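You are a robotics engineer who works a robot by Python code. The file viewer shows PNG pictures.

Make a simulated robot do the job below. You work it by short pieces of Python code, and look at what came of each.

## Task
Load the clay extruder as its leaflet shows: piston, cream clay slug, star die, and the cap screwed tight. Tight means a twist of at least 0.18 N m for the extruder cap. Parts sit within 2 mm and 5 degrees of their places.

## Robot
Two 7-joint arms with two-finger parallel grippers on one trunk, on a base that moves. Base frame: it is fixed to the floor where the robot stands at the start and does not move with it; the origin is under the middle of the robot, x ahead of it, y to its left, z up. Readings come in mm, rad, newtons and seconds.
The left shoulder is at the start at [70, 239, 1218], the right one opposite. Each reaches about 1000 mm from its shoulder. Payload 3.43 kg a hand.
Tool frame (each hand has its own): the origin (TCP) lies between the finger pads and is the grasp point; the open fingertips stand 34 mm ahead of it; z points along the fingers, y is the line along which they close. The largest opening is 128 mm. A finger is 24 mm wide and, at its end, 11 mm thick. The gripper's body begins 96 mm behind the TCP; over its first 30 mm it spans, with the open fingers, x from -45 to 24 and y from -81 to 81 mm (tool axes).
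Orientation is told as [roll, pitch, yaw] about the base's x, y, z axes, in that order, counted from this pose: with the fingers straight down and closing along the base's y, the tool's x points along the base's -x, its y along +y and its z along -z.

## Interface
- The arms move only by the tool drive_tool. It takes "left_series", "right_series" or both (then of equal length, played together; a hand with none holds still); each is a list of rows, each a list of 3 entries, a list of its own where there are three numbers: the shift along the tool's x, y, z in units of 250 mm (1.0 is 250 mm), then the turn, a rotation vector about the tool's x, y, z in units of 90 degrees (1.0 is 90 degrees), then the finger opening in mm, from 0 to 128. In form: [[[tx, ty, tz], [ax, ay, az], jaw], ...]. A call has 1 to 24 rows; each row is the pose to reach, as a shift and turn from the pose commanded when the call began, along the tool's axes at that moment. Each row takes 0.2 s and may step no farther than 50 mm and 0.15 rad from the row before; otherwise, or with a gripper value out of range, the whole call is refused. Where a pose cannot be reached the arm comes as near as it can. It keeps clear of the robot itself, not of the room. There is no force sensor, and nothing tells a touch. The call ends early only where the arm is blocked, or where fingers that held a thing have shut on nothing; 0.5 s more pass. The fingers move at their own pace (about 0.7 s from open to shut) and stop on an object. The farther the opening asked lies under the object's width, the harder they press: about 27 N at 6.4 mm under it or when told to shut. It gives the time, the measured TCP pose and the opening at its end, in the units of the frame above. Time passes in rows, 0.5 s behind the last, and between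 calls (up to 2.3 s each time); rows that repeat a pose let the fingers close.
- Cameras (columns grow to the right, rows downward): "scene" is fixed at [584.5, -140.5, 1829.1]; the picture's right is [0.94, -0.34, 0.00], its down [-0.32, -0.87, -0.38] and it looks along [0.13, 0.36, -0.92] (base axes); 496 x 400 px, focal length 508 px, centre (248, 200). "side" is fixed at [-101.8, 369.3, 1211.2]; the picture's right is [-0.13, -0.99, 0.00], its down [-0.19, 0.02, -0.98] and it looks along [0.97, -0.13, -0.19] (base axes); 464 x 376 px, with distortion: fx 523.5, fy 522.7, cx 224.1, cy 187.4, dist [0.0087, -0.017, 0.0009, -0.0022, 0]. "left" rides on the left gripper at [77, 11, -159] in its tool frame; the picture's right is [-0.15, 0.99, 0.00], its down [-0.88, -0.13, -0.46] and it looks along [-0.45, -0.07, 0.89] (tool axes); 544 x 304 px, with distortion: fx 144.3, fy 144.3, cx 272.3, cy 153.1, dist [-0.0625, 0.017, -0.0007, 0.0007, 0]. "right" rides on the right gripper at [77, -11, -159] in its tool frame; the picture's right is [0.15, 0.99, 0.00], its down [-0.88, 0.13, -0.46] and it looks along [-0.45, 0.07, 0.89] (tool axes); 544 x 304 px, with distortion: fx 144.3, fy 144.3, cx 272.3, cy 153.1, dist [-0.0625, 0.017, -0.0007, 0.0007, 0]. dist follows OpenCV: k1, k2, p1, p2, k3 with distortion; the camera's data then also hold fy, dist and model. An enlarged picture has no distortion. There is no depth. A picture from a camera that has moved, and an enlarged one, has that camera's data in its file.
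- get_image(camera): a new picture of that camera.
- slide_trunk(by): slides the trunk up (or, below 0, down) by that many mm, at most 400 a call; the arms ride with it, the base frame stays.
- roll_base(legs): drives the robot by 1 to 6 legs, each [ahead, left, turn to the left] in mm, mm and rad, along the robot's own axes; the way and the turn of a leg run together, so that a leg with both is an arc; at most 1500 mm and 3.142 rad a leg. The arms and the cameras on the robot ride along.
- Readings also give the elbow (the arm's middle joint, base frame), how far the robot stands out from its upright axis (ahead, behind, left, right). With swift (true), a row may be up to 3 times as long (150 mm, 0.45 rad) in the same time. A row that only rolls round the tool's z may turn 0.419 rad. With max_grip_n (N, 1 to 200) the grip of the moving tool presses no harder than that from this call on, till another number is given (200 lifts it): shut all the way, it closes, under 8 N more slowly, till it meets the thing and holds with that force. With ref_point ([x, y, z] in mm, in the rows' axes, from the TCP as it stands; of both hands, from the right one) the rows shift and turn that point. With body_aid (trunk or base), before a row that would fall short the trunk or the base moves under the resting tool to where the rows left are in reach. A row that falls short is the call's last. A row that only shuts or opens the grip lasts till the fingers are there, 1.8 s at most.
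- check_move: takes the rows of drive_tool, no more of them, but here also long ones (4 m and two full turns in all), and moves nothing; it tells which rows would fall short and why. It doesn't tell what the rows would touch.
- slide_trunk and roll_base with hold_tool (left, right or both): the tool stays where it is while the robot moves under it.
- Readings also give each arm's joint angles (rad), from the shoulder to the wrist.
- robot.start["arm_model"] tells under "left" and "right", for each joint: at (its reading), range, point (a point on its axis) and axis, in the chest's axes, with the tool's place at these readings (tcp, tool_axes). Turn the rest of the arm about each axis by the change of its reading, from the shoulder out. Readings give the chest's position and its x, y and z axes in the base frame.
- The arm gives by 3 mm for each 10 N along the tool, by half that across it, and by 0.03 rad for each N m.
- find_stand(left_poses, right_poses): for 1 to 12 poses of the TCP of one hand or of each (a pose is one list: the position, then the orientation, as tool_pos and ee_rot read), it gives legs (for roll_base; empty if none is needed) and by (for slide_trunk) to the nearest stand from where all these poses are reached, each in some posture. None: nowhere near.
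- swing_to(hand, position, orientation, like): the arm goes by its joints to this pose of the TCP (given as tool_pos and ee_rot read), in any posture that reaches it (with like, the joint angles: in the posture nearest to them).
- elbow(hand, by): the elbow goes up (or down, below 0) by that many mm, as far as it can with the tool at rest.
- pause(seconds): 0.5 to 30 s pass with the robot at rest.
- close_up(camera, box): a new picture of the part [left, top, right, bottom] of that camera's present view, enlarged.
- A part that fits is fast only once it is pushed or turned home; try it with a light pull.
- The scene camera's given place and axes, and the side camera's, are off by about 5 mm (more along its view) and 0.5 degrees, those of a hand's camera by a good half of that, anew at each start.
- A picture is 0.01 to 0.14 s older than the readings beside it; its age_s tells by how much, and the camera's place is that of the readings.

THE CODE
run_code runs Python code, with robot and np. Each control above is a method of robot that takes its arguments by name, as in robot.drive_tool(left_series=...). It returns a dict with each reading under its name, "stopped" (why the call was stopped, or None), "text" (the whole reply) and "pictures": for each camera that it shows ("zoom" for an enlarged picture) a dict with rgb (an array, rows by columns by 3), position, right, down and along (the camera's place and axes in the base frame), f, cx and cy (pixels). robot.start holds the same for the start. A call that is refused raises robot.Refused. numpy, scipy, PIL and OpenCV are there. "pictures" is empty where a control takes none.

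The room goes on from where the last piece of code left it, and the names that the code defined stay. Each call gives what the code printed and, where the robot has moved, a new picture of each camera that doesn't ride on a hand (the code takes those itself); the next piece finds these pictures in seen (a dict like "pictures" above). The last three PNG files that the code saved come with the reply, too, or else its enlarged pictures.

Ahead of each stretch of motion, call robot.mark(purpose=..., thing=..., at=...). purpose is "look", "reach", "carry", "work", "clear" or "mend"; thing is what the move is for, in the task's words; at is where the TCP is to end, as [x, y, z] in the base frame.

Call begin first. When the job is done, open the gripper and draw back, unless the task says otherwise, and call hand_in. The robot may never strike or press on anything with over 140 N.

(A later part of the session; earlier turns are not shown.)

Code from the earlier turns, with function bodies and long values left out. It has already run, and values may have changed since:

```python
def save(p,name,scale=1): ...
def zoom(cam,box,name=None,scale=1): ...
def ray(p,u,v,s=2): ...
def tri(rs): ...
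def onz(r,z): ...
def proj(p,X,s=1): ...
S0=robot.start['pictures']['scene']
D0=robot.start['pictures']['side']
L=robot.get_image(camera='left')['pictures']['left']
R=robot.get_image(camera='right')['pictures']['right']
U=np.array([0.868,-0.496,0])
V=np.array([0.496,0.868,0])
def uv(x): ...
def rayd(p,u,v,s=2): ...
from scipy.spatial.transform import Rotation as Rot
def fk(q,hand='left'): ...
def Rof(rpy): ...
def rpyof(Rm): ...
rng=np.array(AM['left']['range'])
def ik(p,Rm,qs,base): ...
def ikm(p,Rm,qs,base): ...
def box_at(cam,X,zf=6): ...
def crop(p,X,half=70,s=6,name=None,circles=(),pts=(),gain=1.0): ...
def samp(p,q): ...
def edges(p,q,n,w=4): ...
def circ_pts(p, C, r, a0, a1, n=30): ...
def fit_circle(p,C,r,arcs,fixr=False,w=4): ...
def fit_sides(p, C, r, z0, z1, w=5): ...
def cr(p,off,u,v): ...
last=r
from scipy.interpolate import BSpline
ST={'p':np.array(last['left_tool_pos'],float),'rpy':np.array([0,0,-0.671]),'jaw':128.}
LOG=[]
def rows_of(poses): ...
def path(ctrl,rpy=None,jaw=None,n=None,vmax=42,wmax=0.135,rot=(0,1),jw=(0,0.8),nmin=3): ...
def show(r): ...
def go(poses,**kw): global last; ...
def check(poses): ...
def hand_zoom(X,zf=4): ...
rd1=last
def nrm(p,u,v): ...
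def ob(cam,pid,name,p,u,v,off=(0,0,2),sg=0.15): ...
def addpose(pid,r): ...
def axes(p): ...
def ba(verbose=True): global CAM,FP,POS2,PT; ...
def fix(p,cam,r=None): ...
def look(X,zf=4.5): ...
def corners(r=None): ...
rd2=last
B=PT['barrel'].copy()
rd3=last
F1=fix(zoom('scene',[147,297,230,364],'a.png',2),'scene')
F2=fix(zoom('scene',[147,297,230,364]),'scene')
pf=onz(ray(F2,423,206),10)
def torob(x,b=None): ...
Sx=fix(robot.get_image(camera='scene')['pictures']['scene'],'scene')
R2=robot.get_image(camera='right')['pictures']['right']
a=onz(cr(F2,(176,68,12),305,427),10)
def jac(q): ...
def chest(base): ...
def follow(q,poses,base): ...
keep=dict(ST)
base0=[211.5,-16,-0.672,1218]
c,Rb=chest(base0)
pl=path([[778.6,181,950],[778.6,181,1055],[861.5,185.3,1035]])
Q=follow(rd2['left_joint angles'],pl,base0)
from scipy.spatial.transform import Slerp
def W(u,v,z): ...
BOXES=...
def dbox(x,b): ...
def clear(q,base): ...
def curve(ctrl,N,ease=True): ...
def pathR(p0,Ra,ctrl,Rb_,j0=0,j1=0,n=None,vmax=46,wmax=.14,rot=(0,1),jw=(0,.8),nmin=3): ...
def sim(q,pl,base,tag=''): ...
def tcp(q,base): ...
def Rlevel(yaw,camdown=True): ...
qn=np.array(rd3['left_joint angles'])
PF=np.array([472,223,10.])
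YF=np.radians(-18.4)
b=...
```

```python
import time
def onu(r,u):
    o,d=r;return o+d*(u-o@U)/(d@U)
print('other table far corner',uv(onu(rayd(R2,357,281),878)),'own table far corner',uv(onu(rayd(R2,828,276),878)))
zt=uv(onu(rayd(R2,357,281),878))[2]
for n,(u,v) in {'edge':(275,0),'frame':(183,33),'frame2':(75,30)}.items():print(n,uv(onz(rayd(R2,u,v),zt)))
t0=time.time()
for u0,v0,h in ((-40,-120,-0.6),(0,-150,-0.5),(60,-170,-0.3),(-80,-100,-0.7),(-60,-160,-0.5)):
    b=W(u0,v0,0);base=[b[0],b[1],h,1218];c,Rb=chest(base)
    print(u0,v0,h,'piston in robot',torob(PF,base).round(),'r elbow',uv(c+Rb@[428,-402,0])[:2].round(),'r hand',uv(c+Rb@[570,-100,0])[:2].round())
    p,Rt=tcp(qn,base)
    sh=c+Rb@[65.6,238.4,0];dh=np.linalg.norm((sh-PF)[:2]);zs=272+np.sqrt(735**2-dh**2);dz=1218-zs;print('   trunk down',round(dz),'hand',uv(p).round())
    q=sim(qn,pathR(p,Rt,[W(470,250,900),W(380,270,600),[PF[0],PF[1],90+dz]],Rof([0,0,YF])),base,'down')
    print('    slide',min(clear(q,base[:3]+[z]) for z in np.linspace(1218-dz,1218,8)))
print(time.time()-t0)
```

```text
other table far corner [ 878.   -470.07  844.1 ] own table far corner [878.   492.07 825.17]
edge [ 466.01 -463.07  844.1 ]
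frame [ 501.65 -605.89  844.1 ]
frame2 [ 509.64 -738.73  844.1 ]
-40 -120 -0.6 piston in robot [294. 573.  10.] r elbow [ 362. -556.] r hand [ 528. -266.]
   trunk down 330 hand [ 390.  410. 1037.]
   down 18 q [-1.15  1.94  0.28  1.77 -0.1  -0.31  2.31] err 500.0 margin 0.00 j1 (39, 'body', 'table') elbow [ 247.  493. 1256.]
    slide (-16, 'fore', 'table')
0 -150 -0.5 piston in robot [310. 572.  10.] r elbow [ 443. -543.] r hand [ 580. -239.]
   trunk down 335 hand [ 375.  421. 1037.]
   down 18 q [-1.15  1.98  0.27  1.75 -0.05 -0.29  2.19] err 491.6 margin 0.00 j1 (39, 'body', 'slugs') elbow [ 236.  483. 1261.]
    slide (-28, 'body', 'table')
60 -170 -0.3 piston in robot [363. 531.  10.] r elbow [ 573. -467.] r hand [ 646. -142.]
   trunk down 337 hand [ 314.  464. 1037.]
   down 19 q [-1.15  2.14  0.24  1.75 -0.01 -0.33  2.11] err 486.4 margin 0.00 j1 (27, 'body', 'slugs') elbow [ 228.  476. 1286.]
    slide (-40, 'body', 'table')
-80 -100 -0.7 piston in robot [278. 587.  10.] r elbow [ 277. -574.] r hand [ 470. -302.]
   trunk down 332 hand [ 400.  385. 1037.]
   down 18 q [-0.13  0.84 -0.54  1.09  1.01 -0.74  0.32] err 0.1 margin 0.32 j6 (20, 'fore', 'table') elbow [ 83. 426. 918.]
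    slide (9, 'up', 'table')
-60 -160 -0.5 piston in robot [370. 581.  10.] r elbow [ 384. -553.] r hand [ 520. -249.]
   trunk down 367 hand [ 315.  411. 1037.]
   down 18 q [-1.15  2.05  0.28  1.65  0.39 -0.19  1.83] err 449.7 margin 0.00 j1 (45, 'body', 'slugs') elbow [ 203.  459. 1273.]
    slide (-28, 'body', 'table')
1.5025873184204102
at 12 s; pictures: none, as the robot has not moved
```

```python
def swingsim(qa,qb,base,tag=''):
    Q=[qa+(qb-qa)*t for t in np.linspace(0,1,25)];Pp=np.array([tcp(k,base)[0] for k in Q]);d=Pp[-1]-Pp[0];d/=np.linalg.norm(d)
    dev=np.linalg.norm(np.cross(Pp-Pp[0],d),axis=1).max();c,Rb=chest(base)
    print('  ',tag,'q',qb,'dev %.0f sink %.0f'%(dev,min(Pp[0,2],Pp[-1,2])-Pp[:,2].min()),min(clear(k,base) for k in Q),'elbow',uv(c+Rb@fk(qb)[2][3]).round(),'in chest',fk(qb)[2][3].round())
for u0,v0,h in ((-30,-70,-0.6),(-20,-100,-0.55),(0,-90,-0.45),(-80,-100,-0.6)):
    b=W(u0,v0,0);base=[b[0],b[1],h,1218];c,Rb=chest(base)
    print(u0,v0,h,'piston in robot',torob(PF,base).round(),'r elbow',uv(c+Rb@[428,-402,0])[:2].round(),'r hand',uv(c+Rb@[570,-100,0])[:2].round())
    p,Rt=tcp(qn,base)
    sh=c+Rb@[65.6,238.4,0];dh=np.linalg.norm((sh-PF)[:2]);zs=272+np.sqrt(735**2-dh**2);dz=1218-zs;print('   trunk down',round(dz),'hand',uv(p).round())
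    RF=Rof([0,0,YF])
    qb=ikm([PF[0],PF[1],100+dz],RF,np.array([-0.3,0.45,0,1.1,0.5,-0.8,0.5]),base)[0];swingsim(qn,qb,base,'direct')
    print('    slide',min(clear(qb,base[:3]+[z]) for z in np.linspace(1218-dz,1218,8)))
    for mid in (W(450,300,800),W(450,250,700)):
        qm=ikm(mid,RF,np.array([-0.3,0.6,0,2,1,-1.6,0.8]),base)[0];swingsim(qn,qm,base,'mid')
        q=sim(qm,pathR(mid,RF,[W(380,300,550),[PF[0],PF[1],100+dz]],RF),base,'down')
```

```text
-30 -70 -0.6 piston in robot [288. 523.  10.] r elbow [ 372. -506.] r hand [ 538. -216.]
   trunk down 303 hand [ 400.  460. 1037.]
   direct q [-0.2   0.57 -0.14  1.14  0.66 -0.95  0.14] dev 169 sink 0 (-52, 'fore', 'table') elbow [ 43. 392. 854.] in chest [  27.  466. -362.]
    slide (34, 'fore', 'table')
   mid q [ 0.29  1.02 -0.46  2.08  1.05 -1.72  0.96] dev 32 sink 0 (43, 'up', 'dome') elbow [188. 510. 999.] in chest [ 162.  596. -217.]
   down 13 q [-0.09  0.78 -0.63  1.15  0.86 -0.75  0.42] err 0.1 margin 0.30 j6 (3, 'fore', 'table') elbow [ 84. 450. 899.]
   mid q [ 0.18  0.76 -0.44  1.96  0.77 -1.72  0.86] dev 53 sink 0 (33, 'up', 'dome') elbow [171. 440. 908.] in chest [ 152.  525. -308.]
   down 11 q [-0.14  0.72 -0.47  1.15  0.8  -0.82  0.33] err 0.1 margin 0.31 j6 (14, 'fore', 'table') elbow [ 68. 435. 885.]
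-20 -100 -0.55 piston in robot [303. 537.  10.] r elbow [ 403. -515.] r hand [ 554. -218.]
   trunk down 315 hand [ 383.  451. 1037.]
   direct q [-0.17  0.6  -0.14  1.14  0.69 -0.97  0.07] dev 164 sink 0 (-52, 'fore', 'table') elbow [ 40. 374. 860.] in chest [  38.  476. -356.]
    slide (37, 'fore', 'table')
   mid q [ 0.3   1.02 -0.46  2.05  1.06 -1.72  0.88] dev 32 sink 0 (57, 'up', 'dome') elbow [172. 489. 999.] in chest [ 166.  595. -217.]
   down 13 q [-0.07  0.8  -0.6   1.15  0.89 -0.78  0.32] err 0.1 margin 0.30 j6 (18, 'fore', 'table') elbow [ 75. 430. 904.]
   mid q [ 0.18  0.76 -0.43  1.93  0.78 -1.72  0.79] dev 53 sink 0 (46, 'up', 'wood') elbow [158. 419. 908.] in chest [ 154.  524. -308.]
   down 11 q [-0.12  0.74 -0.44  1.15  0.83 -0.85  0.24] err 0.1 margin 0.31 j6 (24, 'fore', 'table') elbow [ 60. 414. 889.]
0 -90 -0.45 piston in robot [334. 496.  10.] r elbow [ 463. -461.] r hand [ 583. -150.]
   trunk down 309 hand [ 346.  498. 1037.]
   direct q [-0.11  0.55 -0.21  1.14  0.62 -1.    0.06] dev 161 sink 0 (-58, 'fore', 'table') elbow [ 36. 371. 847.] in chest [  60.  458. -369.]
    slide (40, 'fore', 'table')
   mid q [ 0.49  0.96 -0.69  2.06  1.05 -1.73  0.92] dev 49 sink 0 (48, 'up', 'dome') elbow [180. 501. 997.] in chest [ 213.  577. -219.]
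   down 13 q [ 0.07  0.8  -0.84  1.15  0.88 -0.76  0.39] err 0.1 margin 0.30 j6 (7, 'fore', 'table') elbow [ 82. 445. 903.]
   mid q [ 0.3   0.72 -0.61  1.93  0.77 -1.72  0.83] dev 68 sink 0 (33, 'up', 'wood') elbow [165. 430. 907.] in chest [ 193.  507. -309.]
   down 11 q [-0.01  0.74 -0.63  1.15  0.81 -0.84  0.3 ] err 0.1 margin 0.31 j6 (19, 'fore', 'table') elbow [ 63. 428. 886.]
-80 -100 -0.6 piston in robot [335. 557.  10.] r elbow [ 322. -536.] r hand [ 488. -246.]
   trunk down 337 hand [ 350.  430. 1037.]
   direct q [-0.11  0.62 -0.12  1.13  0.71 -1.04  0.09] dev 159 sink 0 (-40, 'body', 'table') elbow [ 26. 376. 864.] in chest [  59.  483. -352.]
    slide (32, 'fore', 'table')
   mid q [ 0.38  0.99 -0.47  1.9   1.06 -1.72  0.82] dev 34 sink 0 (71, 'up', 'dome') elbow [160. 471. 999.] in chest [ 186.  589. -217.]
   down 12 q [-0.03  0.82 -0.56  1.13  0.93 -0.85  0.31] err 0.1 margin 0.30 j6 (18, 'fore', 'table') elbow [ 58. 429. 910.]
   mid q [ 0.26  0.73 -0.4   1.79  0.78 -1.71  0.72] dev 55 sink 0 (54, 'up', 'wood') elbow [148. 399. 909.] in chest [ 178.  516. -307.]
   down 11 q [-0.08  0.74 -0.36  1.14  0.84 -0.94  0.22] err 0.1 margin 0.31 j6 (24, 'fore', 'table') elbow [ 40. 410. 891.]
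at 12 s; pictures: none, as the robot has not moved
```

```python
def sight(q,base,X):
    c,Rb=chest(base);t,Rt,pts=fk(q);pts=[c+Rb@p for p in pts];t=c+Rb@t;Rt=Rb@Rt;s=np.linspace(0,1,20)[:,None];out=[]
    for cam in ('scene','side'):
        o=CAM[cam][0];d=np.array(X)-o;d/=np.linalg.norm(d)
        out.append(min((round(np.linalg.norm(np.cross(a+(b-a)*s-o,d),axis=1).min()-r),n) for n,a,b,r in [('up',pts[1],pts[3],66),('fore',pts[3],pts[5],55),('wr',pts[5],t-126*Rt[:,2],45),('body',t+Rt@[-10,-60,-115],t+Rt@[-10,60,-115],35),('cam',t+Rt@[40,11,-170],t+Rt@[85,11,-170],20)]))
    return out
u0,v0,h=-60,-80,-0.6
b=W(u0,v0,0);baseA=[b[0],b[1],h,1218];base=baseA;c,Rb=chest(base);print(baseA)
sh=c+Rb@[65.6,238.4,0];dh=np.linalg.norm((sh-PF)[:2]);dz=1218-272-np.sqrt(735**2-dh**2);print(dz)
mid=W(420,250,600)
qm=ikm(mid,RF,np.array([-0.3,0.6,0,2,1,-1.6,0.8]),base)[0];swingsim(qn,qm,base,'mid')
b2=base[:3]+[1218-dz];print('    slide',min(clear(qm,base[:3]+[z]) for z in np.linspace(1218-dz,1218,8)))
q=sim(qm,pathR(mid-[0,0,dz],RF,[[PF[0],PF[1],170],[PF[0],PF[1],36]],RF),b2,'down');print(sight(q,b2,PF))
for yaw in (35,45):
  for cd in (True,False):
    Rl=Rlevel(np.radians(yaw),cd);e=B-25*Rl[:,2]+[0,0,25]
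    for seed in ([0.5,1.5,-0.5,1.6,-0.7,-1.5,1.5],[-0.5,2.1,0.3,1.6,-0.7,-1.5,1.5],[1,1.8,-1,1.6,-0.7,-1.5,-1.5],[0.3,1.9,-0.4,1.6,2.3,1.5,-1.5]):
        qe,er,el,m=ikm(e,Rl,np.array(seed,float),base);print(yaw,cd,qe,round(er,1),round(m,2),uv(el).round(),clear(qe,base),sight(qe,base,B))
```

```text
[np.float64(-91.75999999999999), np.float64(-39.68), -0.6, 1218]
319.14144395833205
   mid q [ 0.06  0.58 -0.32  1.72  0.57 -1.59  0.62] dev 76 sink 0 (27, 'up', 'wood') elbow [106. 373. 856.] in chest [ 121.  465. -360.]
    slide (62, 'up', 'table')
   down 10 q [ 0.01  0.54 -0.27  0.77  0.77 -0.79 -0.01] err 0.1 margin 0.44 j6 (106, 'up', 'table') elbow [ 86. 359. 525.]
[(-28, 'body'), (-38, 'up')]
35 True [ 0.56  0.91 -0.61  1.53 -0.54 -1.53  1.53] 0.0 0.47 [230. 464. 999.] (75, 'up', 'dome') [(76, 'body'), (-7, 'up')]
35 True [-1.15  2.54  0.    1.63  0.63 -1.42  2.78] 29.8 0.0 [ 387.  366. 1334.] (115, 'cam', 'table') [(67, 'body'), (21, 'body')]
35 True [ 1.47  0.8  -2.57  1.4   0.25 -1.8  -3.  ] 223.4 0.0 [ 361.  422. 1161.] (-5, 'body', 'table') [(134, 'body'), (46, 'fore')]
35 True [ 0.53  0.88 -0.54  1.53  2.57  1.51 -1.64] 0.0 0.3 [228. 458. 989.] (75, 'up', 'dome') [(76, 'body'), (3, 'up')]
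35 False [ 0.92  1.06 -1.23  1.53 -0.27 -1.66 -1.32] 0.0 0.35 [ 255.  494. 1087.] (99, 'body', 'slugs') [(81, 'wr'), (-48, 'fore')]
35 False [-1.15  2.54  0.    1.63  0.63 -1.42 -0.36] 29.8 0.0 [ 387.  366. 1334.] (122, 'body', 'slugs') [(74, 'wr'), (17, 'body')]
35 False [ 0.81  1.04 -1.05  1.53 -0.34 -1.64 -1.4 ] 0.0 0.37 [ 247.  490. 1064.] (99, 'body', 'slugs') [(81, 'wr'), (-64, 'up')]
35 False [-1.08  2.29 -0.28  1.67  2.86  1.3  -3.  ] 200.0 0.0 [ 315.  458. 1322.] (64, 'body', 'leafA') [(88, 'body'), (-49, 'fore')]
45 True [ 0.65  0.81 -0.61  1.39 -0.61 -1.65  1.5 ] 0.0 0.36 [267. 430. 990.] (99, 'up', 'dome') [(75, 'body'), (17, 'up')]
45 True [-1.15  2.57  0.05  1.57  0.82 -1.43  2.69] 45.7 0.0 [ 392.  355. 1337.] (135, 'cam', 'table') [(60, 'body'), (43, 'body')]
45 True [-1.15  2.57 -0.18  1.75  0.57 -1.42 -3.  ] 130.5 0.0 [ 389.  361. 1336.] (89, 'cam', 'table') [(73, 'body'), (-13, 'body')]
45 True [ 0.65  0.8  -0.59  1.39  2.52  1.64 -1.65] 0.0 0.34 [266. 428. 988.] (100, 'up', 'dome') [(75, 'body'), (19, 'up')]
45 False [ 0.82  0.91 -0.96  1.39 -0.4  -1.74 -1.48] 0.0 0.27 [ 278.  456. 1040.] (109, 'up', 'dome') [(79, 'wr'), (-35, 'up')]
45 False [-1.15  2.57  0.05  1.57  0.82 -1.43 -0.45] 45.7 0.0 [ 392.  355. 1337.] (141, 'body', 'slugs') [(67, 'wr'), (37, 'body')]
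45 False [ 0.77  0.89 -0.86  1.39 -0.46 -1.72 -1.52] 0.0 0.29 [ 275.  450. 1027.] (103, 'up', 'dome') [(79, 'wr'), (-21, 'up')]
45 False [-1.09  2.24 -0.24  1.65  2.86  1.3  -3.  ] 248.0 0.0 [ 303.  472. 1313.] (53, 'body', 'leafA') [(88, 'body'), (-44, 'fore')]
at 12 s; pictures: none, as the robot has not moved
```

```python
def leg_to(x,y,h):
    b=last['robot x, y, heading'];th=h-b[2];d=Rot.from_euler('z',-(b[2]+th/2)).apply([x-b[0],y-b[1],0])/np.sinc(th/2/np.pi)
    return [float(d[0]),float(d[1]),float(th)]
b=W(-60,-95,0);baseA=[b[0],b[1],-0.6,1218];lg=leg_to(*baseA[:3]);print(lg)
robot.mark(purpose='mend',thing='piston',at=[float(x) for x in tcp(qn,baseA)[0].round()])
last=robot.roll_base(legs=[lg]);print(last['text'])
R3=robot.get_image(camera='right')['pictures']['right'];save(R3,'a.png',2)
L3=robot.get_image(camera='left')['pictures']['left'];save(L3,'b.png',2)
```

```text
[-227.99002826461106, -214.35159383747123, 0.07400000000000007]
clock: 15.2
left_tool_pos: [534.8, 191.8, 1033.7]
left_ee_rot: [0.003, -0.005, 0.073]
left_opening: 0.1
left_joint angles: [0.314, 1.885, -0.424, 2.079, 1.782, -1.344, 1.042]
left_elbow: [316.4, 444.2, 1339.9]
right_tool_pos: [322.0, -465.6, 1205.4]
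right_ee_rot: [-0.001, 0.003, -0.598]
right_opening: 128.2
right_joint angles: [1.993, 0.461, -1.573, 1.653, -1.176, 1.723, -1.92]
right_elbow: [30.7, -632.8, 1380.9]
trunk travel left (down, up): [-698.0, 242.0]
robot x, y, heading: [-106.0, -60.9, -0.595]
stands out: [629.0, 299.0, 732.0, 466.0]
chest position: [-96.6, -59.1, 1217.5]
chest axes: [[0.8267, -0.5626, -0.0035], [0.5626, 0.8267, -0.0019], [0.0039, -0.0004, 1.0]]
at 15 s; pictures: scene, side, a.png, b.png
```

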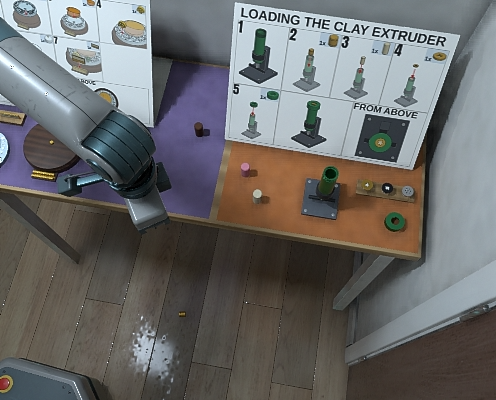

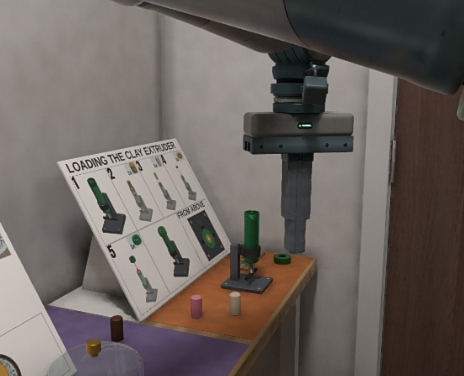

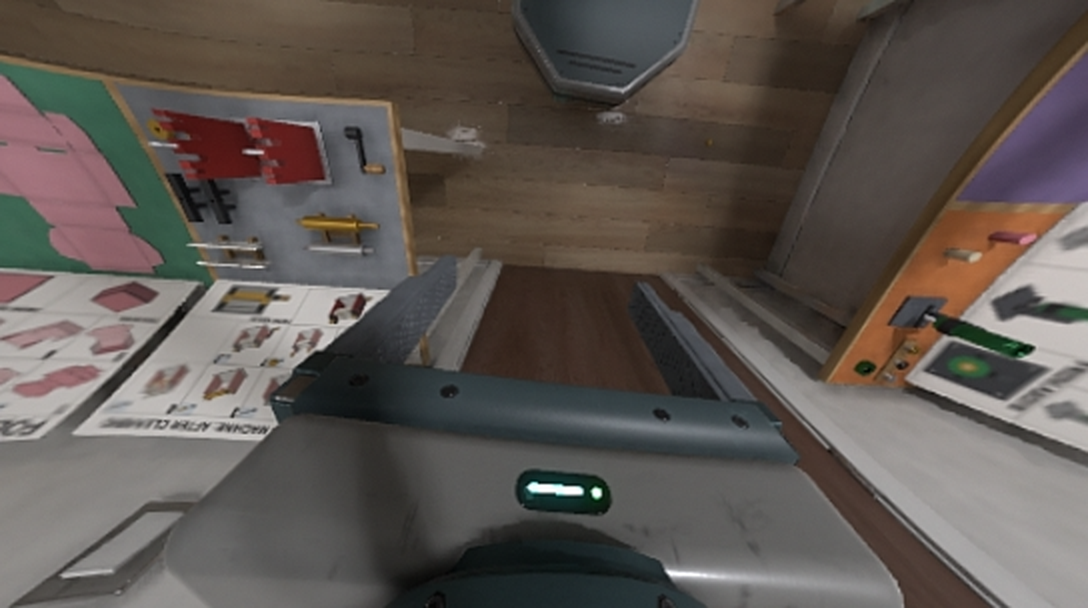

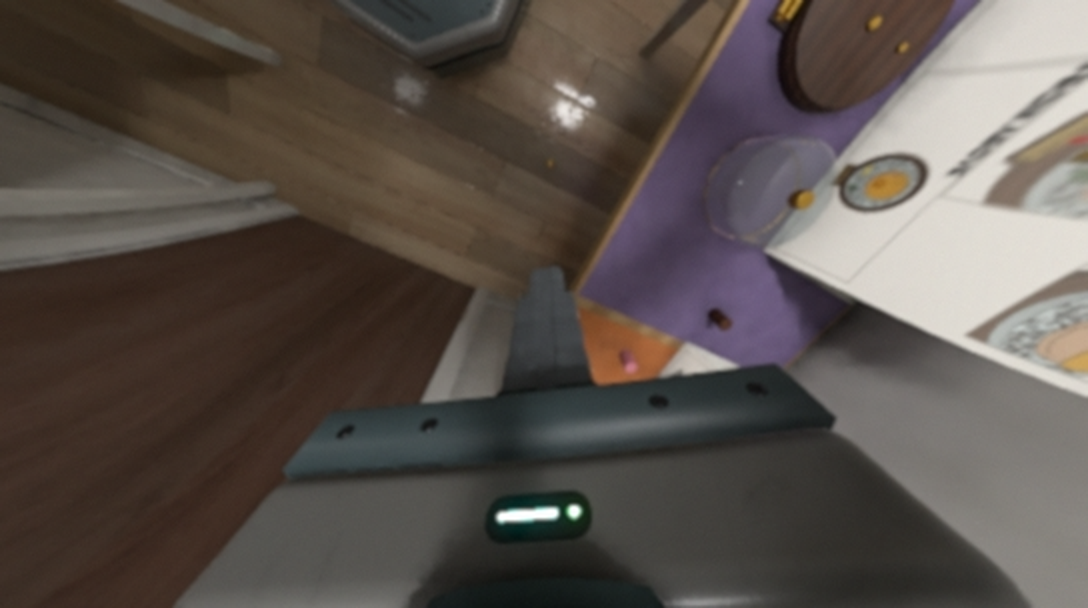

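```python
F3=fix(zoom('scene',[141,280,224,347],'a.png',2),'scene')
def gold(p):
    a=p['rgb'].astype(float);m=(a[...,0]-a[...,2]>45)&(a[...,1]-a[...,2]>25);ys,xs=np.nonzero(m);return xs.mean()+.5,ys.mean()+.5,len(xs)
g=gold(F3);pf=onz(ray(F3,g[0],g[1],1),10);print(g,pf,uv(pf))
sc=seen['scene']['rgb'][295:335,160:205];a=sc.astype(float);m=(a[...,0]-a[...,2]>45)&(a[...,1]-a[...,2]>25);ys,xs=np.nonzero(m);print(onz(ray(fix(seen['scene'],'scene'),xs.mean()+160.5,ys.mean()+295.5,1),10))
print(crop(F3,pf,35,12,'b.png',gain=1.8)[1])
z=zoom('right',[320,30,430,130],'c.png',2)
```

```text
(np.float64(246.73021582733813), np.float64(203.94295991778006), 973) [471.53 223.52  10.  ] [298.42 427.89  10.  ]
[471.36 223.38  10.  ]
(np.int64(212), np.int64(169), 12)
at 15 s; pictures: a.png, b.png, c.png
```

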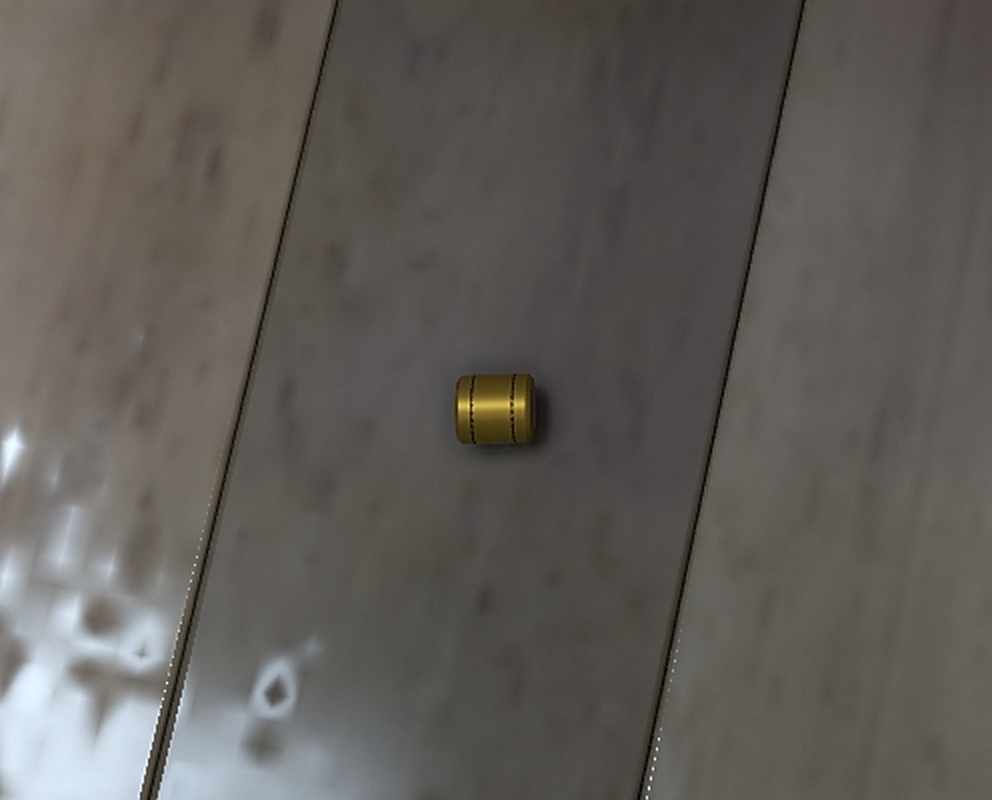

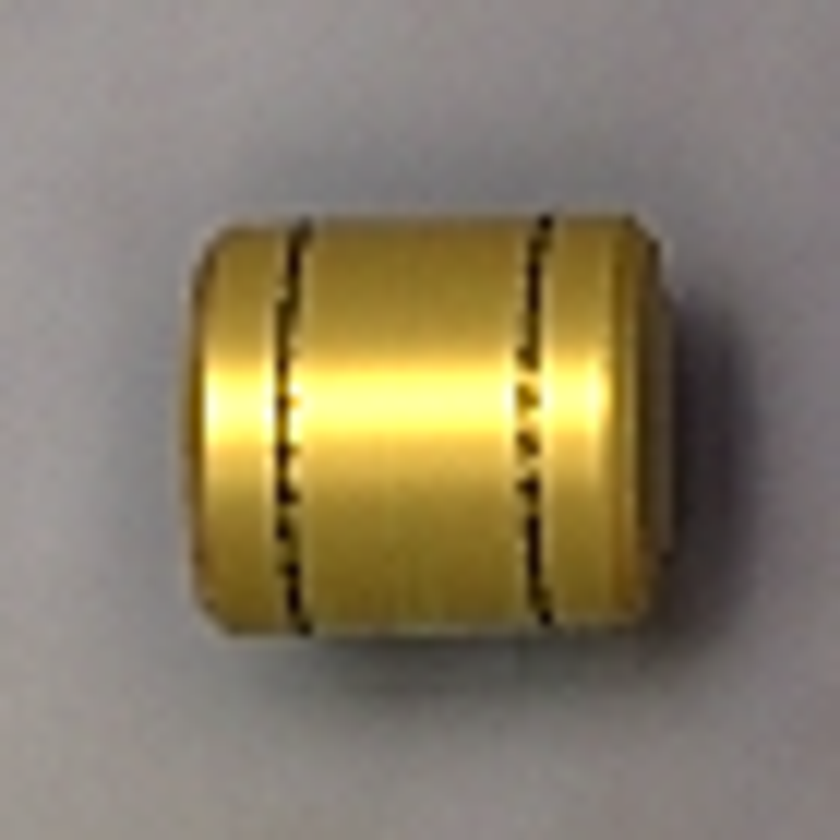

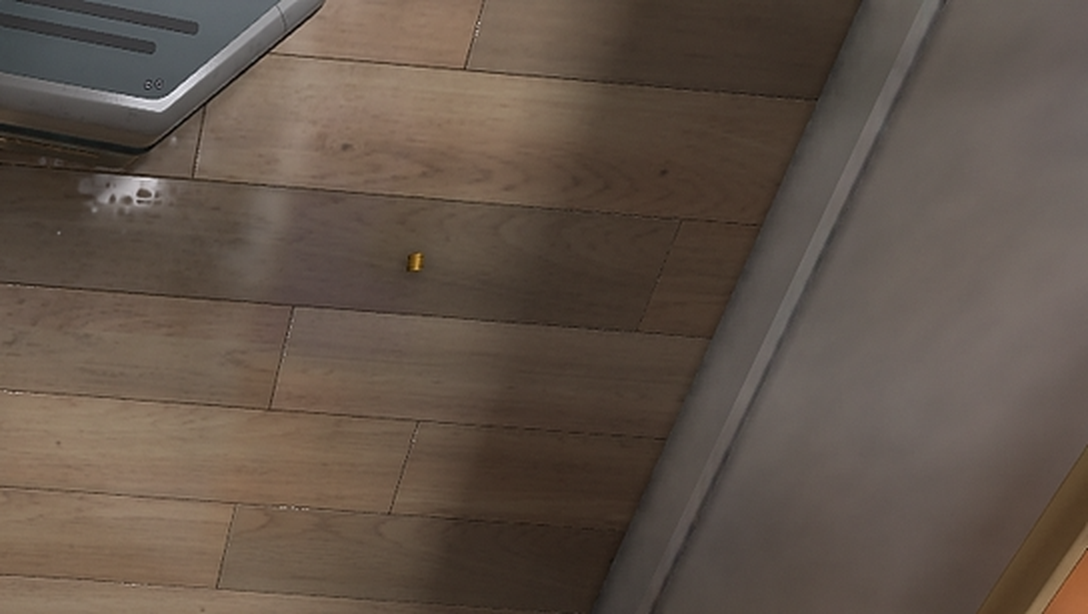

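```python
a=onz(rayd(R3,324,180),846);o,d=rayd(R3,266,178);t=((a-o)@V)/(d@V);print('red frame foot',uv(a),'top',uv(o+d*t),'corner',uv(onz(rayd(R3,397,101),844)),uv(onz(rayd(R3,313,122),844)))
print('right elbow',uv(np.array(last['right_elbow'])))
def curbase(r=None):
    r=r or last;ax=np.array(r['chest axes']);h=np.arctan2(ax[0,1],ax[0,0]);c=np.array(r['chest position'])
    b=[c[0],c[1],h,c[2]];d=np.array(r['left_tool_pos'])-tcp(np.array(r['left_joint angles']),b)[0]
    return [c[0]+d[0],c[1]+d[1],h,c[2]+d[2]]
base=curbase();print(np.array(base));c,Rb=chest(base)
sh=c+Rb@[65.6,238.4,0];dh=np.linalg.norm((sh-PF)[:2]);dz=base[3]-272-np.sqrt(730**2-dh**2);print(dz)
qm=ikm(mid,RF,np.array([-0.3,0.6,0,2,1,-1.6,0.8]),base)[0];swingsim(np.array(last['left_joint angles']),qm,base,'mid')
b2=base[:3]+[base[3]-dz];print('    slide',min(clear(qm,base[:3]+[z]) for z in np.linspace(1218-dz,1218,8)))
q=sim(qm,pathR(mid-[0,0,dz],RF,[[PF[0]+9,PF[1]-3,170],[PF[0]+9,PF[1]-3,36]],RF),b2,'down')
```

```text
red frame foot [ 482.98 -626.21  846.  ] top [ 473.93 -626.21  957.9 ] corner [ 362.39 -482.93  844.  ] [ 396.79 -623.48  844.  ]
right elbow [ 340.52 -534.04 1380.9 ]
[-100.73  -56.04   -0.6  1214.3 ]
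329.9481423282674
   mid q [ 0.06  0.61 -0.3   1.71  0.6  -1.58  0.6 ] dev 74 sink 0 (38, 'up', 'wood') elbow [103. 365. 859.] in chest [ 118.  475. -354.]
    slide (70, 'up', 'table')
   down 10 q [ 0.02  0.56 -0.25  0.78  0.79 -0.82 -0.05] err 0.0 margin 0.44 j6 (118, 'up', 'leg') elbow [ 89. 351. 517.]
at 15 s; pictures: none, as the robot has not moved
```

```python
AX=np.array([np.cos(YF),np.sin(YF),0]);tgt=PF+9*AX;tgt[2]=75
robot.mark(purpose='mend',thing='piston',at=[float(x) for x in tgt.round()])
last=robot.swing_to(hand='left',position=[float(x) for x in mid],orientation=[0,0,float(YF)],like=[float(x) for x in qm]);show(last)
assert last['stopped'] is None and np.abs(np.array(last['left_joint angles'])-qm).max()<0.3
last=robot.slide_trunk(by=-330);show(last)
assert last['stopped'] is None
def sync():
    ST['p']=np.array(last['left_tool_pos'],float);ST['R']=Rof(last['left_ee_rot'])
def rows_of(poses):
    Rc=ST['R'];return [[[float(x) for x in Rc.T@(np.array(p)-ST['p'])/250],[float(x) for x in Rot.from_matrix(Rc.T@Rm_).as_rotvec()/(np.pi/2)],float(j)] for p,Rm_,j in poses]
def path(ctrl,R=None,jaw=None,**kw):
    return pathR(ST['p'],ST['R'],[np.array(c,float) for c in ctrl],ST['R'] if R is None else R,ST['jaw'],ST['jaw'] if jaw is None else jaw,**kw)
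def show(r):
    print('t',r['clock'],'stopped',r['stopped'],'| pos',r['left_tool_pos'],'rot',r['left_ee_rot'],'open',r['left_opening'],'\n   cmd',ST['p'],'rot err mrad',1000*Rot.from_matrix(Rof(r['left_ee_rot'])@ST['R'].T).as_rotvec(),'q',r['left_joint angles'],'elbow uv',uv(np.array(r['left_elbow'])).round(),'chest',r['chest position'])
def go(poses,**kw):
    global last
    r=robot.drive_tool(left_series=rows_of(poses),**kw);last=r
    ST['p']=np.array(poses[-1][0],float);ST['R']=np.array(poses[-1][1]);ST['jaw']=poses[-1][2]
    LOG.append((dict(ST),{k:v for k,v in r.items() if k!='pictures'}));show(r)
    if r['stopped']:print(r['text']);sync()
    return r
def simnow(pl,tag=''): return sim(np.array(last['left_joint angles']),pl,curbase(),tag)
sync();ST['R']=RF.copy();ST['jaw']=46
pl=path([[tgt[0],tgt[1],190],tgt],vmax=42);simnow(pl)
go(pl,max_grip_n=200)
G1=(fix(zoom('scene',box_at('scene',PF+[0,0,15])),'scene'),fix(hand_zoom(PF+[0,0,15],4),'left'));rg1=last
save(G1[0],'a.png',2);print(crop(G1[1],PF+[0,0,15],120,4,'b.png',pts=corners()+[PF],gain=1.5)[1])
```

```text
t 19.2 stopped None | pos [489.2, 8.5, 600.4] rot [-0.004, 0.003, -0.322] open 0.1 
   cmd [ 868.87  186.47 1022.  ] [0.0, 0.0, 0.0] q [0.059, 0.611, -0.297, 1.712, 0.602, -1.573, 0.599] elbow uv [101.77 366.97 862.6 ] chest [-97.9, -60.3, 1217.3]
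t 23.8 stopped None | pos [488.3, 8.0, 270.9] rot [-0.005, 0.001, -0.323] open 0.1 
   cmd [ 868.87  186.47 1022.  ] [0.0, 0.0, 0.0] q [0.059, 0.606, -0.291, 1.71, 0.6, -1.578, 0.595] elbow uv [ 98.47 364.27 534.6 ] chest [-98.9, -60.1, 887.0]
    10 q [-0.07  0.62 -0.22  1.    0.76 -0.93  0.07] err 0.1 margin 0.44 j6 (109, 'up', 'leg') elbow [ 57. 374. 531.]
t 26.9 stopped None | pos [481.4, 219.8, 73.4] rot [-0.002, 0.0, -0.322] open 45.6 
   cmd [480.54 220.16  75.  ] rot err mrad [-1.9   0.63 -0.86] q [-0.059, 0.62, -0.223, 0.988, 0.764, -0.92, 0.061] elbow uv [ 61. 374. 533.] chest [-98.9, -59.6, 887.0]
(np.int64(157), np.int64(45), 4)
at 27 s; pictures: scene, side, a.png, b.png
```

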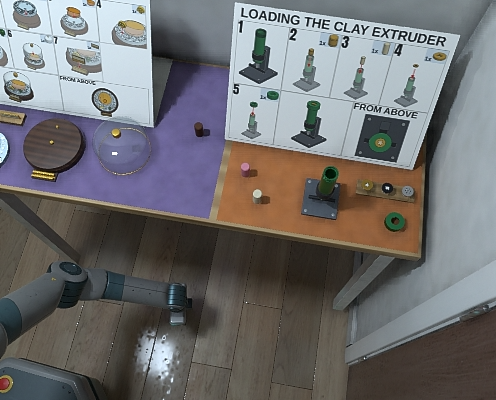

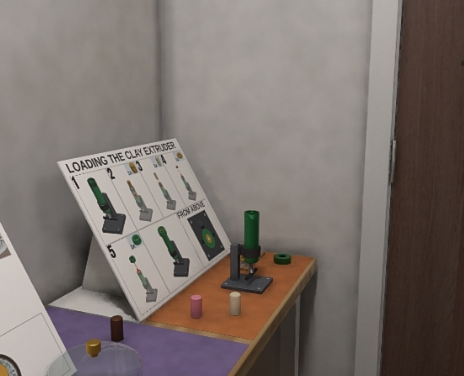

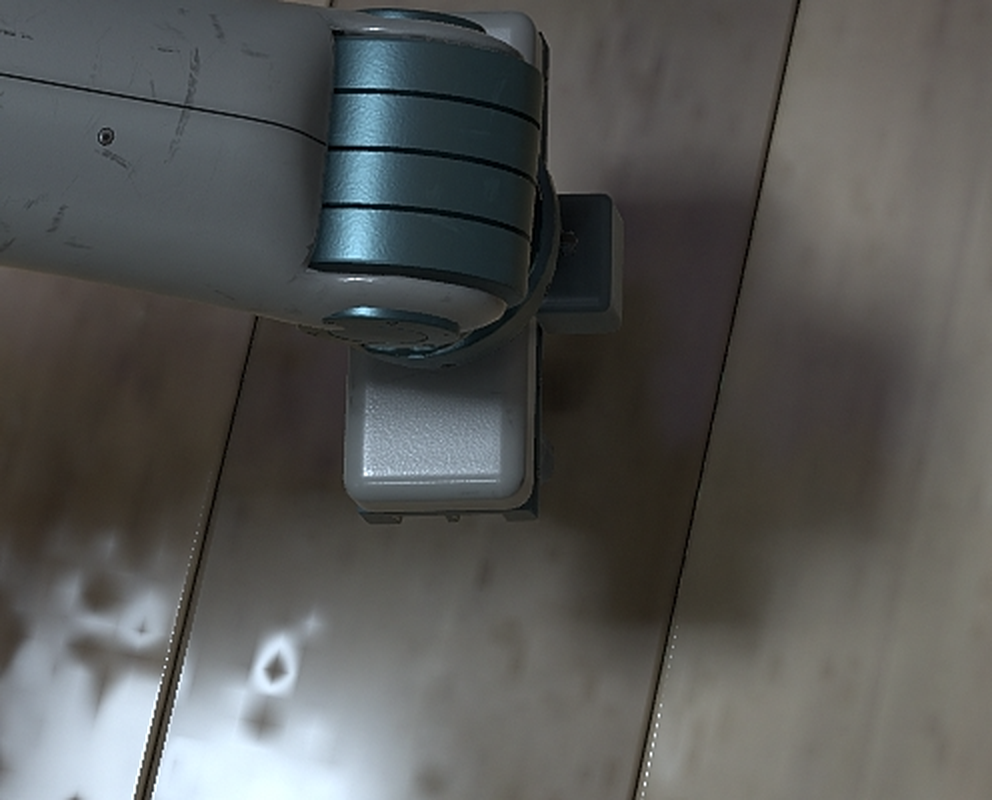

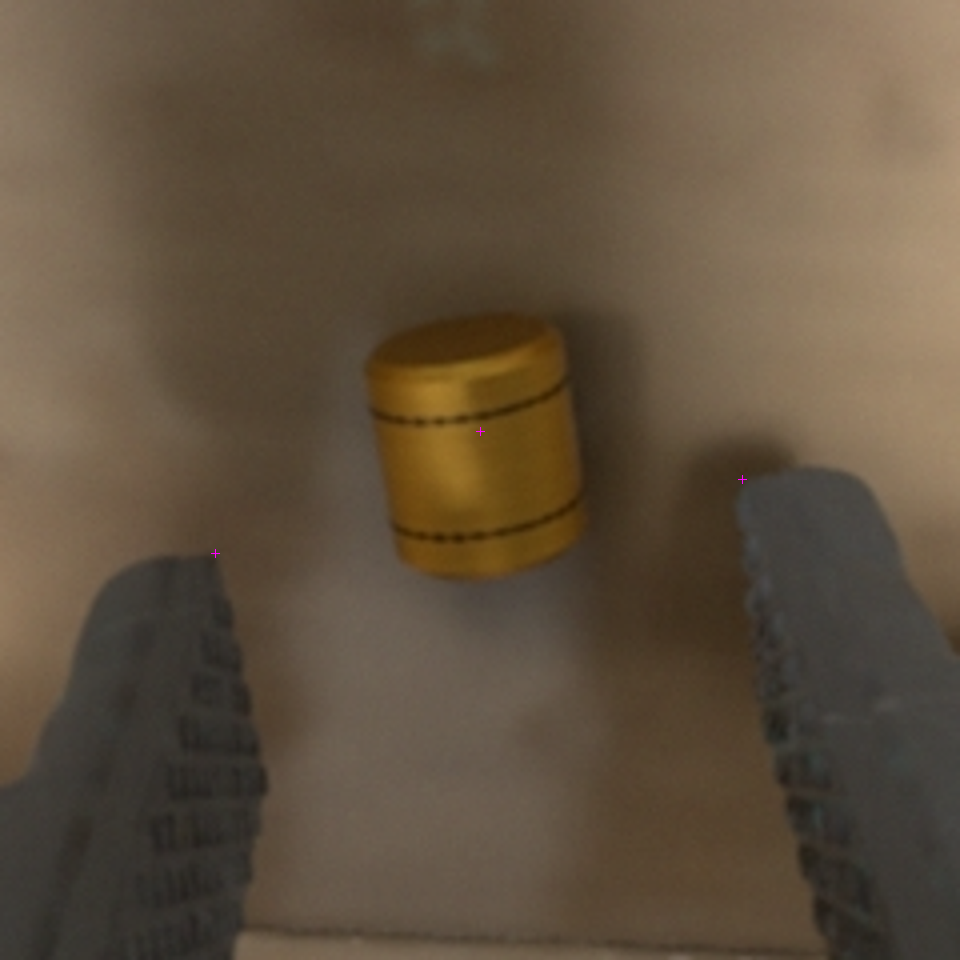

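```python
o=(157,45,4);pts=[onz(cr(G1[1],o,*k),10) for k in ((371,410),(569,379),(392,527),(583,498))]
m1=(pts[0]+pts[1])/2;m2=(pts[2]+pts[3])/2
print(m1,m2,(m1+m2)/2,np.linalg.norm(m2-m1),np.linalg.norm(pts[1]-pts[0]),np.linalg.norm(pts[3]-pts[2]))
print('axis',np.degrees(np.arctan2(*(m2-m1)[1::-1])),np.degrees(np.arctan2(*(pts[1]-pts[0])[1::-1]))-90,np.degrees(np.arctan2(*(pts[3]-pts[2])[1::-1]))-90)
PF2=(m1+m2)/2
print('in tool',Rof(last['left_ee_rot']).T@(PF2-last['left_tool_pos']))
```

```text
[468.12 223.76  10.  ] [480.04 219.76  10.  ] [474.08 221.76  10.  ] 12.571659733246578 20.113790804079496 19.873587866070846
axis -18.558485752494256 -17.635386414756127 -17.674946687293343
in tool [ 7.57 -0.33 63.4 ]
at 27 s; pictures: none, as the robot has not moved
```

```python
off=np.array(last['left_tool_pos'])-ST['p'];t=PF2+8.6*AX;t[2]=35.7
robot.mark(purpose='mend',thing='piston',at=[float(x) for x in t.round(1)])
pl=path([t-off],R=Rof([0.001,0,np.radians(-18.0)]),jaw=30,n=4)
go(pl+[(pl[-1][0],pl[-1][1],24),(pl[-1][0],pl[-1][1],0)],max_grip_n=200)
HB=[215,105,335,172]
G2=fix(zoom('left',HB,'a.png',2),'left');rg2=last
if 15<last['left_opening']<21:
    go(path([ST['p']+[0,0,40]],n=4))
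    G3=fix(zoom('left',HB,'b.png',2),'left')
```

```text
t 28.7 stopped None | pos [481.4, 221.4, 36.0] rot [0.0, 0.0, -0.315] open 18.8 
   cmd [481.38 219.4   37.3 ] rot err mrad [-0.95  0.31 -0.84] q [0.038, 0.553, -0.239, 0.745, 0.791, -0.815, -0.065] elbow uv [ 91. 347. 518.] chest [-98.9, -59.7, 887.0]
t 30.0 stopped None | pos [481.0, 220.2, 75.6] rot [0.0, -0.002, -0.315] open 18.8 
   cmd [481.38 219.4   77.3 ] rot err mrad [-1.57 -1.59 -0.84] q [-0.068, 0.621, -0.216, 1.005, 0.757, -0.927, 0.08] elbow uv [ 53. 376. 531.] chest [-98.9, -59.6, 887.0]
at 30 s; pictures: scene, side, a.png, b.png
```

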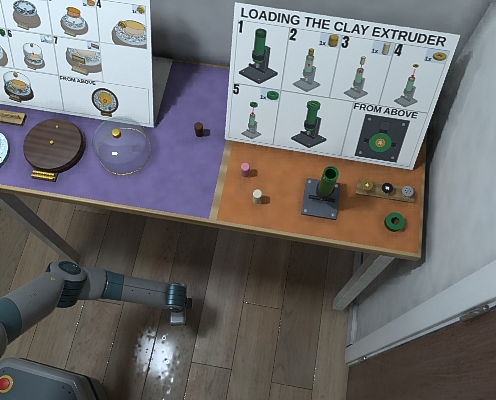

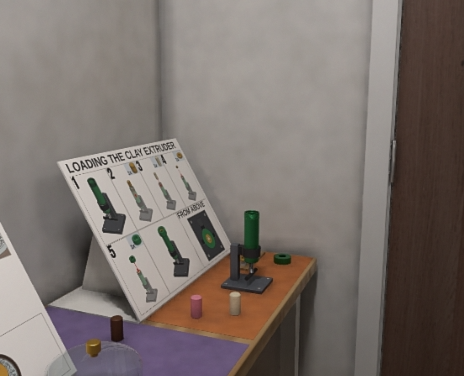

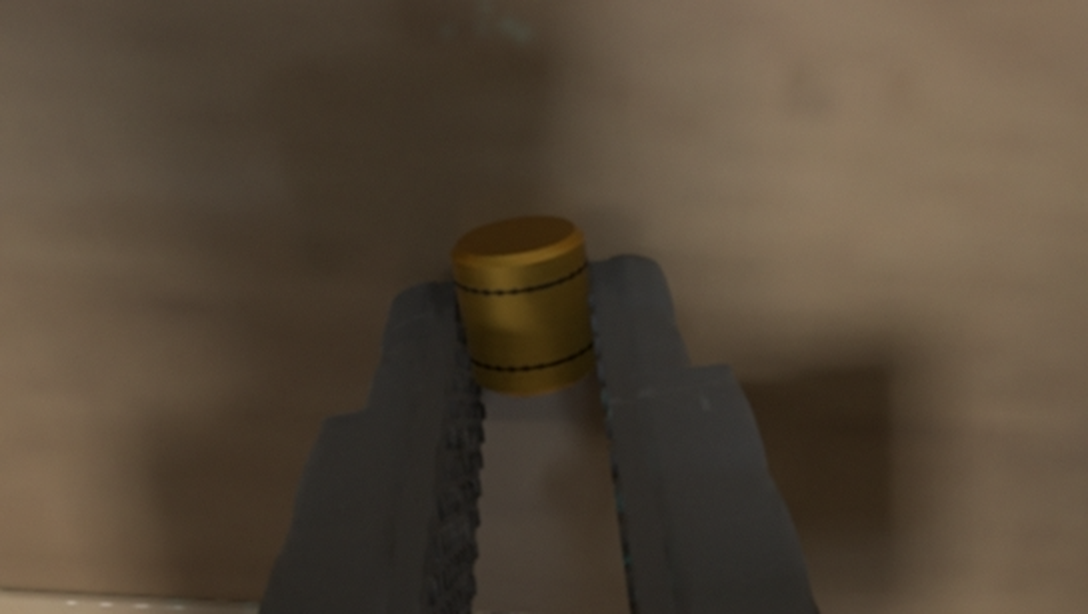

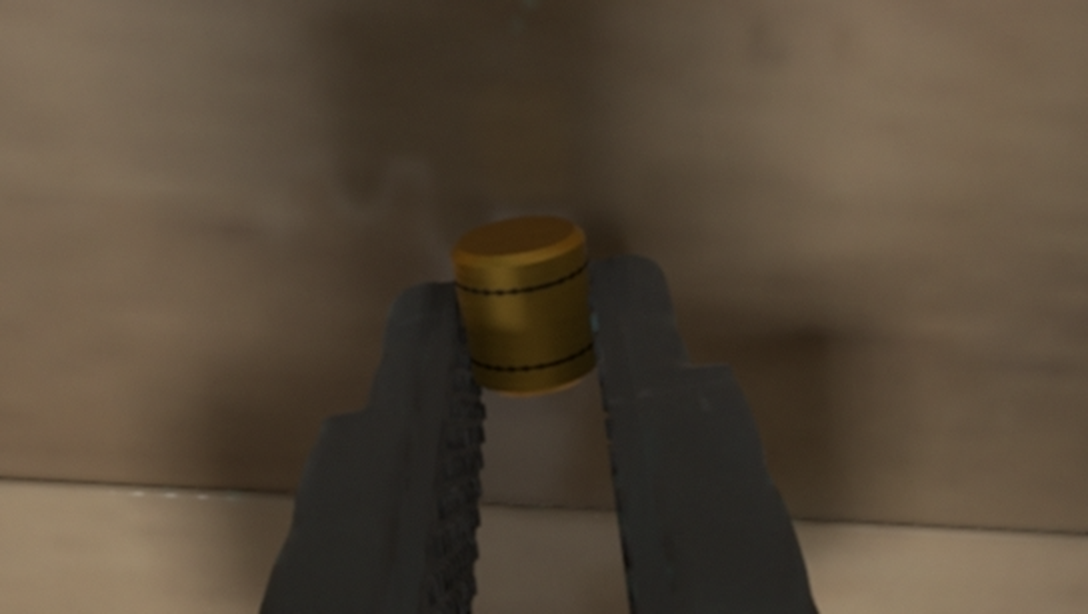

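```python
G4=fix(zoom('left',HB),'left')
def gold2(p):
    a=p['rgb'].astype(float)[95:210,215:310];w=np.clip((a[...,0]-a[...,2])/(a[...,0]+a[...,2]+1)-0.4,0,0.2);yy,xx=np.mgrid[:w.shape[0],:w.shape[1]];return np.array([(w*xx).sum(),(w*yy).sum()])/w.sum()
print(gold2(G2),gold2(G3),gold2(G4))
base=curbase();q=simnow(path([ST['p']+[0,0,110],mid-[0,0,330]]),'to mid')
for up in (270,330,400):
  b2=base[:3]+[base[3]+up];p,Rt=tcp(q,b2)
  for yaw in (35,42):
    Rl=Rlevel(np.radians(yaw));e=B-25.5*Rl[:,2]+[0,0,26]
    qe=sim(q,pathR(p,Rt,[W(520,250,800),W(560,330,1060),e+[0,0,50],e],Rl,rot=(0,.8)),b2,'up %d yaw %d'%(up,yaw));print('      ',sight(qe,b2,B+[0,0,8]))
```

```text
[47.4 56.7] [47.42 56.66] [47.4  56.61]
   to mid 10 q [ 0.07  0.6  -0.3   1.7   0.6  -1.58  0.6 ] err 0.0 margin 0.43 j6 (111, 'up', 'leg') elbow [102. 362. 529.]
   up 270 yaw 35 19 q [ 0.53  0.81 -0.27  1.57 -0.63 -1.41  1.24] err 17.0 margin 0.00 j6 (50, 'up', 'table') elbow [230. 420. 910.]
       [(78, 'body'), (24, 'body')]
   up 270 yaw 42 19 q [ 0.59  0.71 -0.23  1.47 -0.75 -1.46  1.2 ] err 31.5 margin 0.00 j6 (69, 'up', 'table') elbow [259. 386. 898.]
       [(78, 'body'), (41, 'body')]
   up 330 yaw 35 19 q [ 0.51  0.85 -0.44  1.49 -0.61 -1.43  1.45] err 0.0 margin 0.02 j6 (76, 'up', 'table') elbow [221. 430. 974.]
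       [(78, 'body'), (24, 'body')]
   up 330 yaw 42 19 q [ 0.57  0.76 -0.4   1.39 -0.71 -1.49  1.4 ] err 9.0 margin 0.00 j6 (77, 'up', 'table') elbow [248. 400. 962.]
       [(78, 'body'), (41, 'body')]
   up 400 yaw 35 19 q [ 0.46  0.77 -0.42  1.36 -0.72 -1.35  1.56] err 0.0 margin 0.15 j6 (93, 'cam', 'table') elbow [ 216.  406. 1014.]
       [(78, 'body'), (11, 'up')]
   up 400 yaw 42 19 q [ 0.55  0.73 -0.49  1.26 -0.73 -1.46  1.57] err 0.0 margin 0.08 j6 (100, 'cam', 'table') elbow [ 245.  390. 1020.]
       [(78, 'body'), (21, 'up')]
at 30 s; pictures: 080_zoom.png
```

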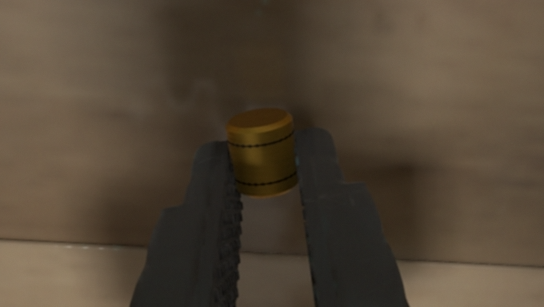

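```python
YL=np.radians(36);Rl=Rlevel(YL);e=B-25.5*Rl[:,2]+[0,0,27]
robot.mark(purpose='carry',thing='piston',at=[float(x) for x in e.round()])
go(path([ST['p']+[0,0,110],mid-[0,0,330]],vmax=38))
assert last['stopped'] is None
last=robot.slide_trunk(by=340);ST['p']=ST['p']+[0,0,340];show(last)
G5=fix(zoom('left',HB,'a.png',2),'left');print(gold2(G5))
for rr in (.55,.65,.8,.9):
    pl=path([W(520,250,800),W(560,330,1060),e+[0,0,50],e],R=Rl,rot=(0,rr),vmax=40);qe=simnow(pl,str(rr));print(sight(qe,curbase(),B))
```

```text
t 32.8 stopped None | pos [488.5, 9.1, 267.6] rot [0.001, -0.002, -0.315] open 18.8 
   cmd [488.56   8.68 270.  ] rot err mrad [-0.62 -1.9  -0.84] q [0.059, 0.604, -0.293, 1.705, 0.59, -1.571, 0.602] elbow uv [100. 361. 534.] chest [-98.8, -60.0, 887.0]
t 37.6 stopped None | pos [489.3, 9.5, 607.9] rot [0.0, -0.002, -0.315] open 18.8 
   cmd [488.56   8.68 610.  ] rot err mrad [-1.57 -1.59 -0.84] q [0.059, 0.609, -0.3, 1.707, 0.593, -1.567, 0.607] elbow uv [100. 363. 873.] chest [-97.2, -59.3, 1228.7]
[47.51 57.24]
   0.55 26 q [ 0.49  0.81 -0.38  1.47 -0.66 -1.42  1.43] err 0.1 margin 0.09 j6 (77, 'up', 'table') elbow [224. 419. 971.]
[(75, 'body'), (26, 'body')]
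   0.65 23 q [ 0.5   0.83 -0.42  1.47 -0.64 -1.43  1.45] err 0.1 margin 0.06 j6 (77, 'up', 'table') elbow [224. 425. 977.]
[(75, 'body'), (26, 'body')]
   0.8 20 q [ 0.51  0.84 -0.45  1.47 -0.62 -1.44  1.46] err 0.0 margin 0.02 j6 (77, 'up', 'table') elbow [225. 428. 981.]
[(75, 'body'), (23, 'up')]
   0.9 20 q [ 0.51  0.84 -0.44  1.47 -0.63 -1.44  1.46] err 0.5 margin 0.00 j6 (77, 'up', 'table') elbow [225. 427. 980.]
[(75, 'body'), (24, 'up')]
at 38 s; pictures: scene, side, a.png
```

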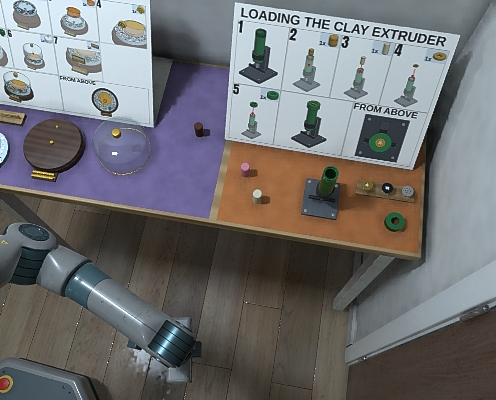

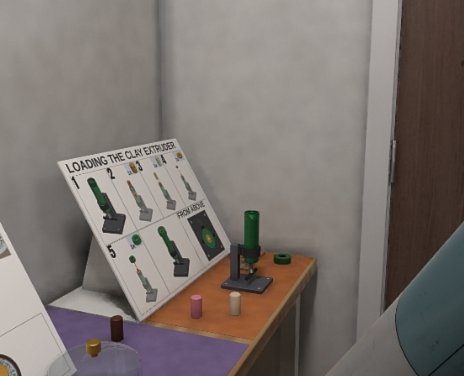

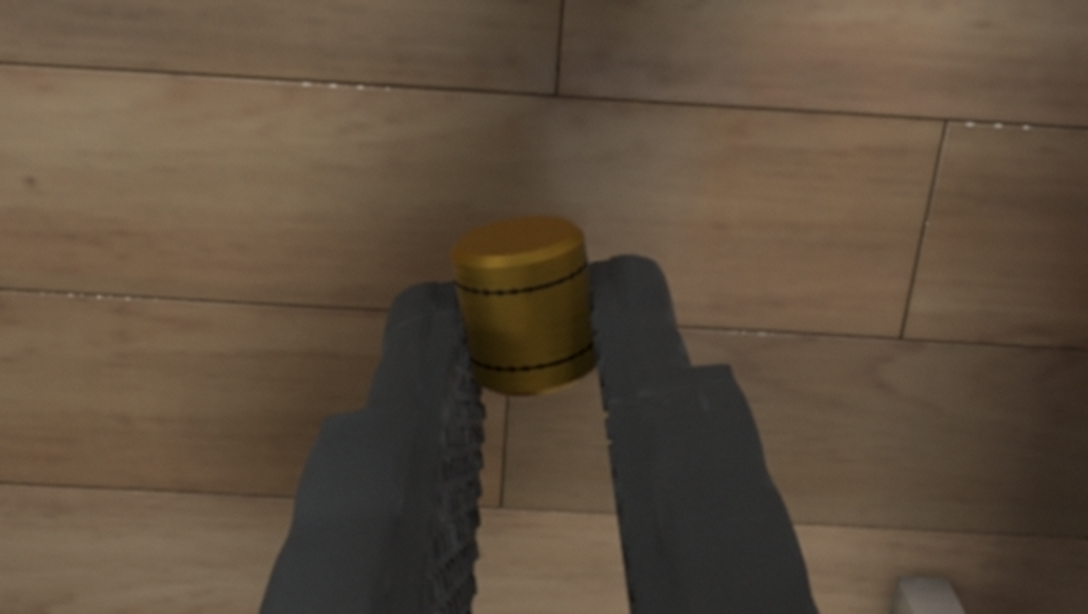

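```python
ST['p']=ST['p']+[0.3,0.6,-2.2]
pl=path([W(530,250,790),W(560,330,1060),e+[0,0,50],e],R=Rl,rot=(0,.65),vmax=40);simnow(pl)
ck=robot.check_move(left_series=rows_of(pl))['text'];print(ck)
assert ck.startswith('every row')
go(pl)
A4=look(B+[0,0,10]);rd4=last
for p,n in zip(A4,'abc'):print(crop(p,B+[0,0,10],100,5,n+'.png',pts=corners(),circles=[(B,14.5,(0,0,255))],gain=1.6)[1])
```

```text
23 q [ 0.5   0.83 -0.42  1.47 -0.64 -1.43  1.44] err 0.1 margin 0.08 j6 (78, 'up', 'table') elbow [224. 424. 976.]
every row is in reach
t 43.0 stopped None | pos [849.0, 170.4, 997.5] rot [-0.04, -1.568, 0.666] open 18.8 
   cmd [848.24 171.48 997.85] rot err mrad [-1.73  2.2  -2.32] q [0.429, 0.646, -0.112, 1.489, -0.813, -1.279, 1.265] elbow uv [218. 376. 929.] chest [-97.4, -59.3, 1227.3]
(np.int64(145), np.int64(89), 5)
(np.int64(134), np.int64(83), 5)
(np.int64(178), np.int64(66), 5)
at 43 s; pictures: scene, side, a.png, b.png, c.png
```

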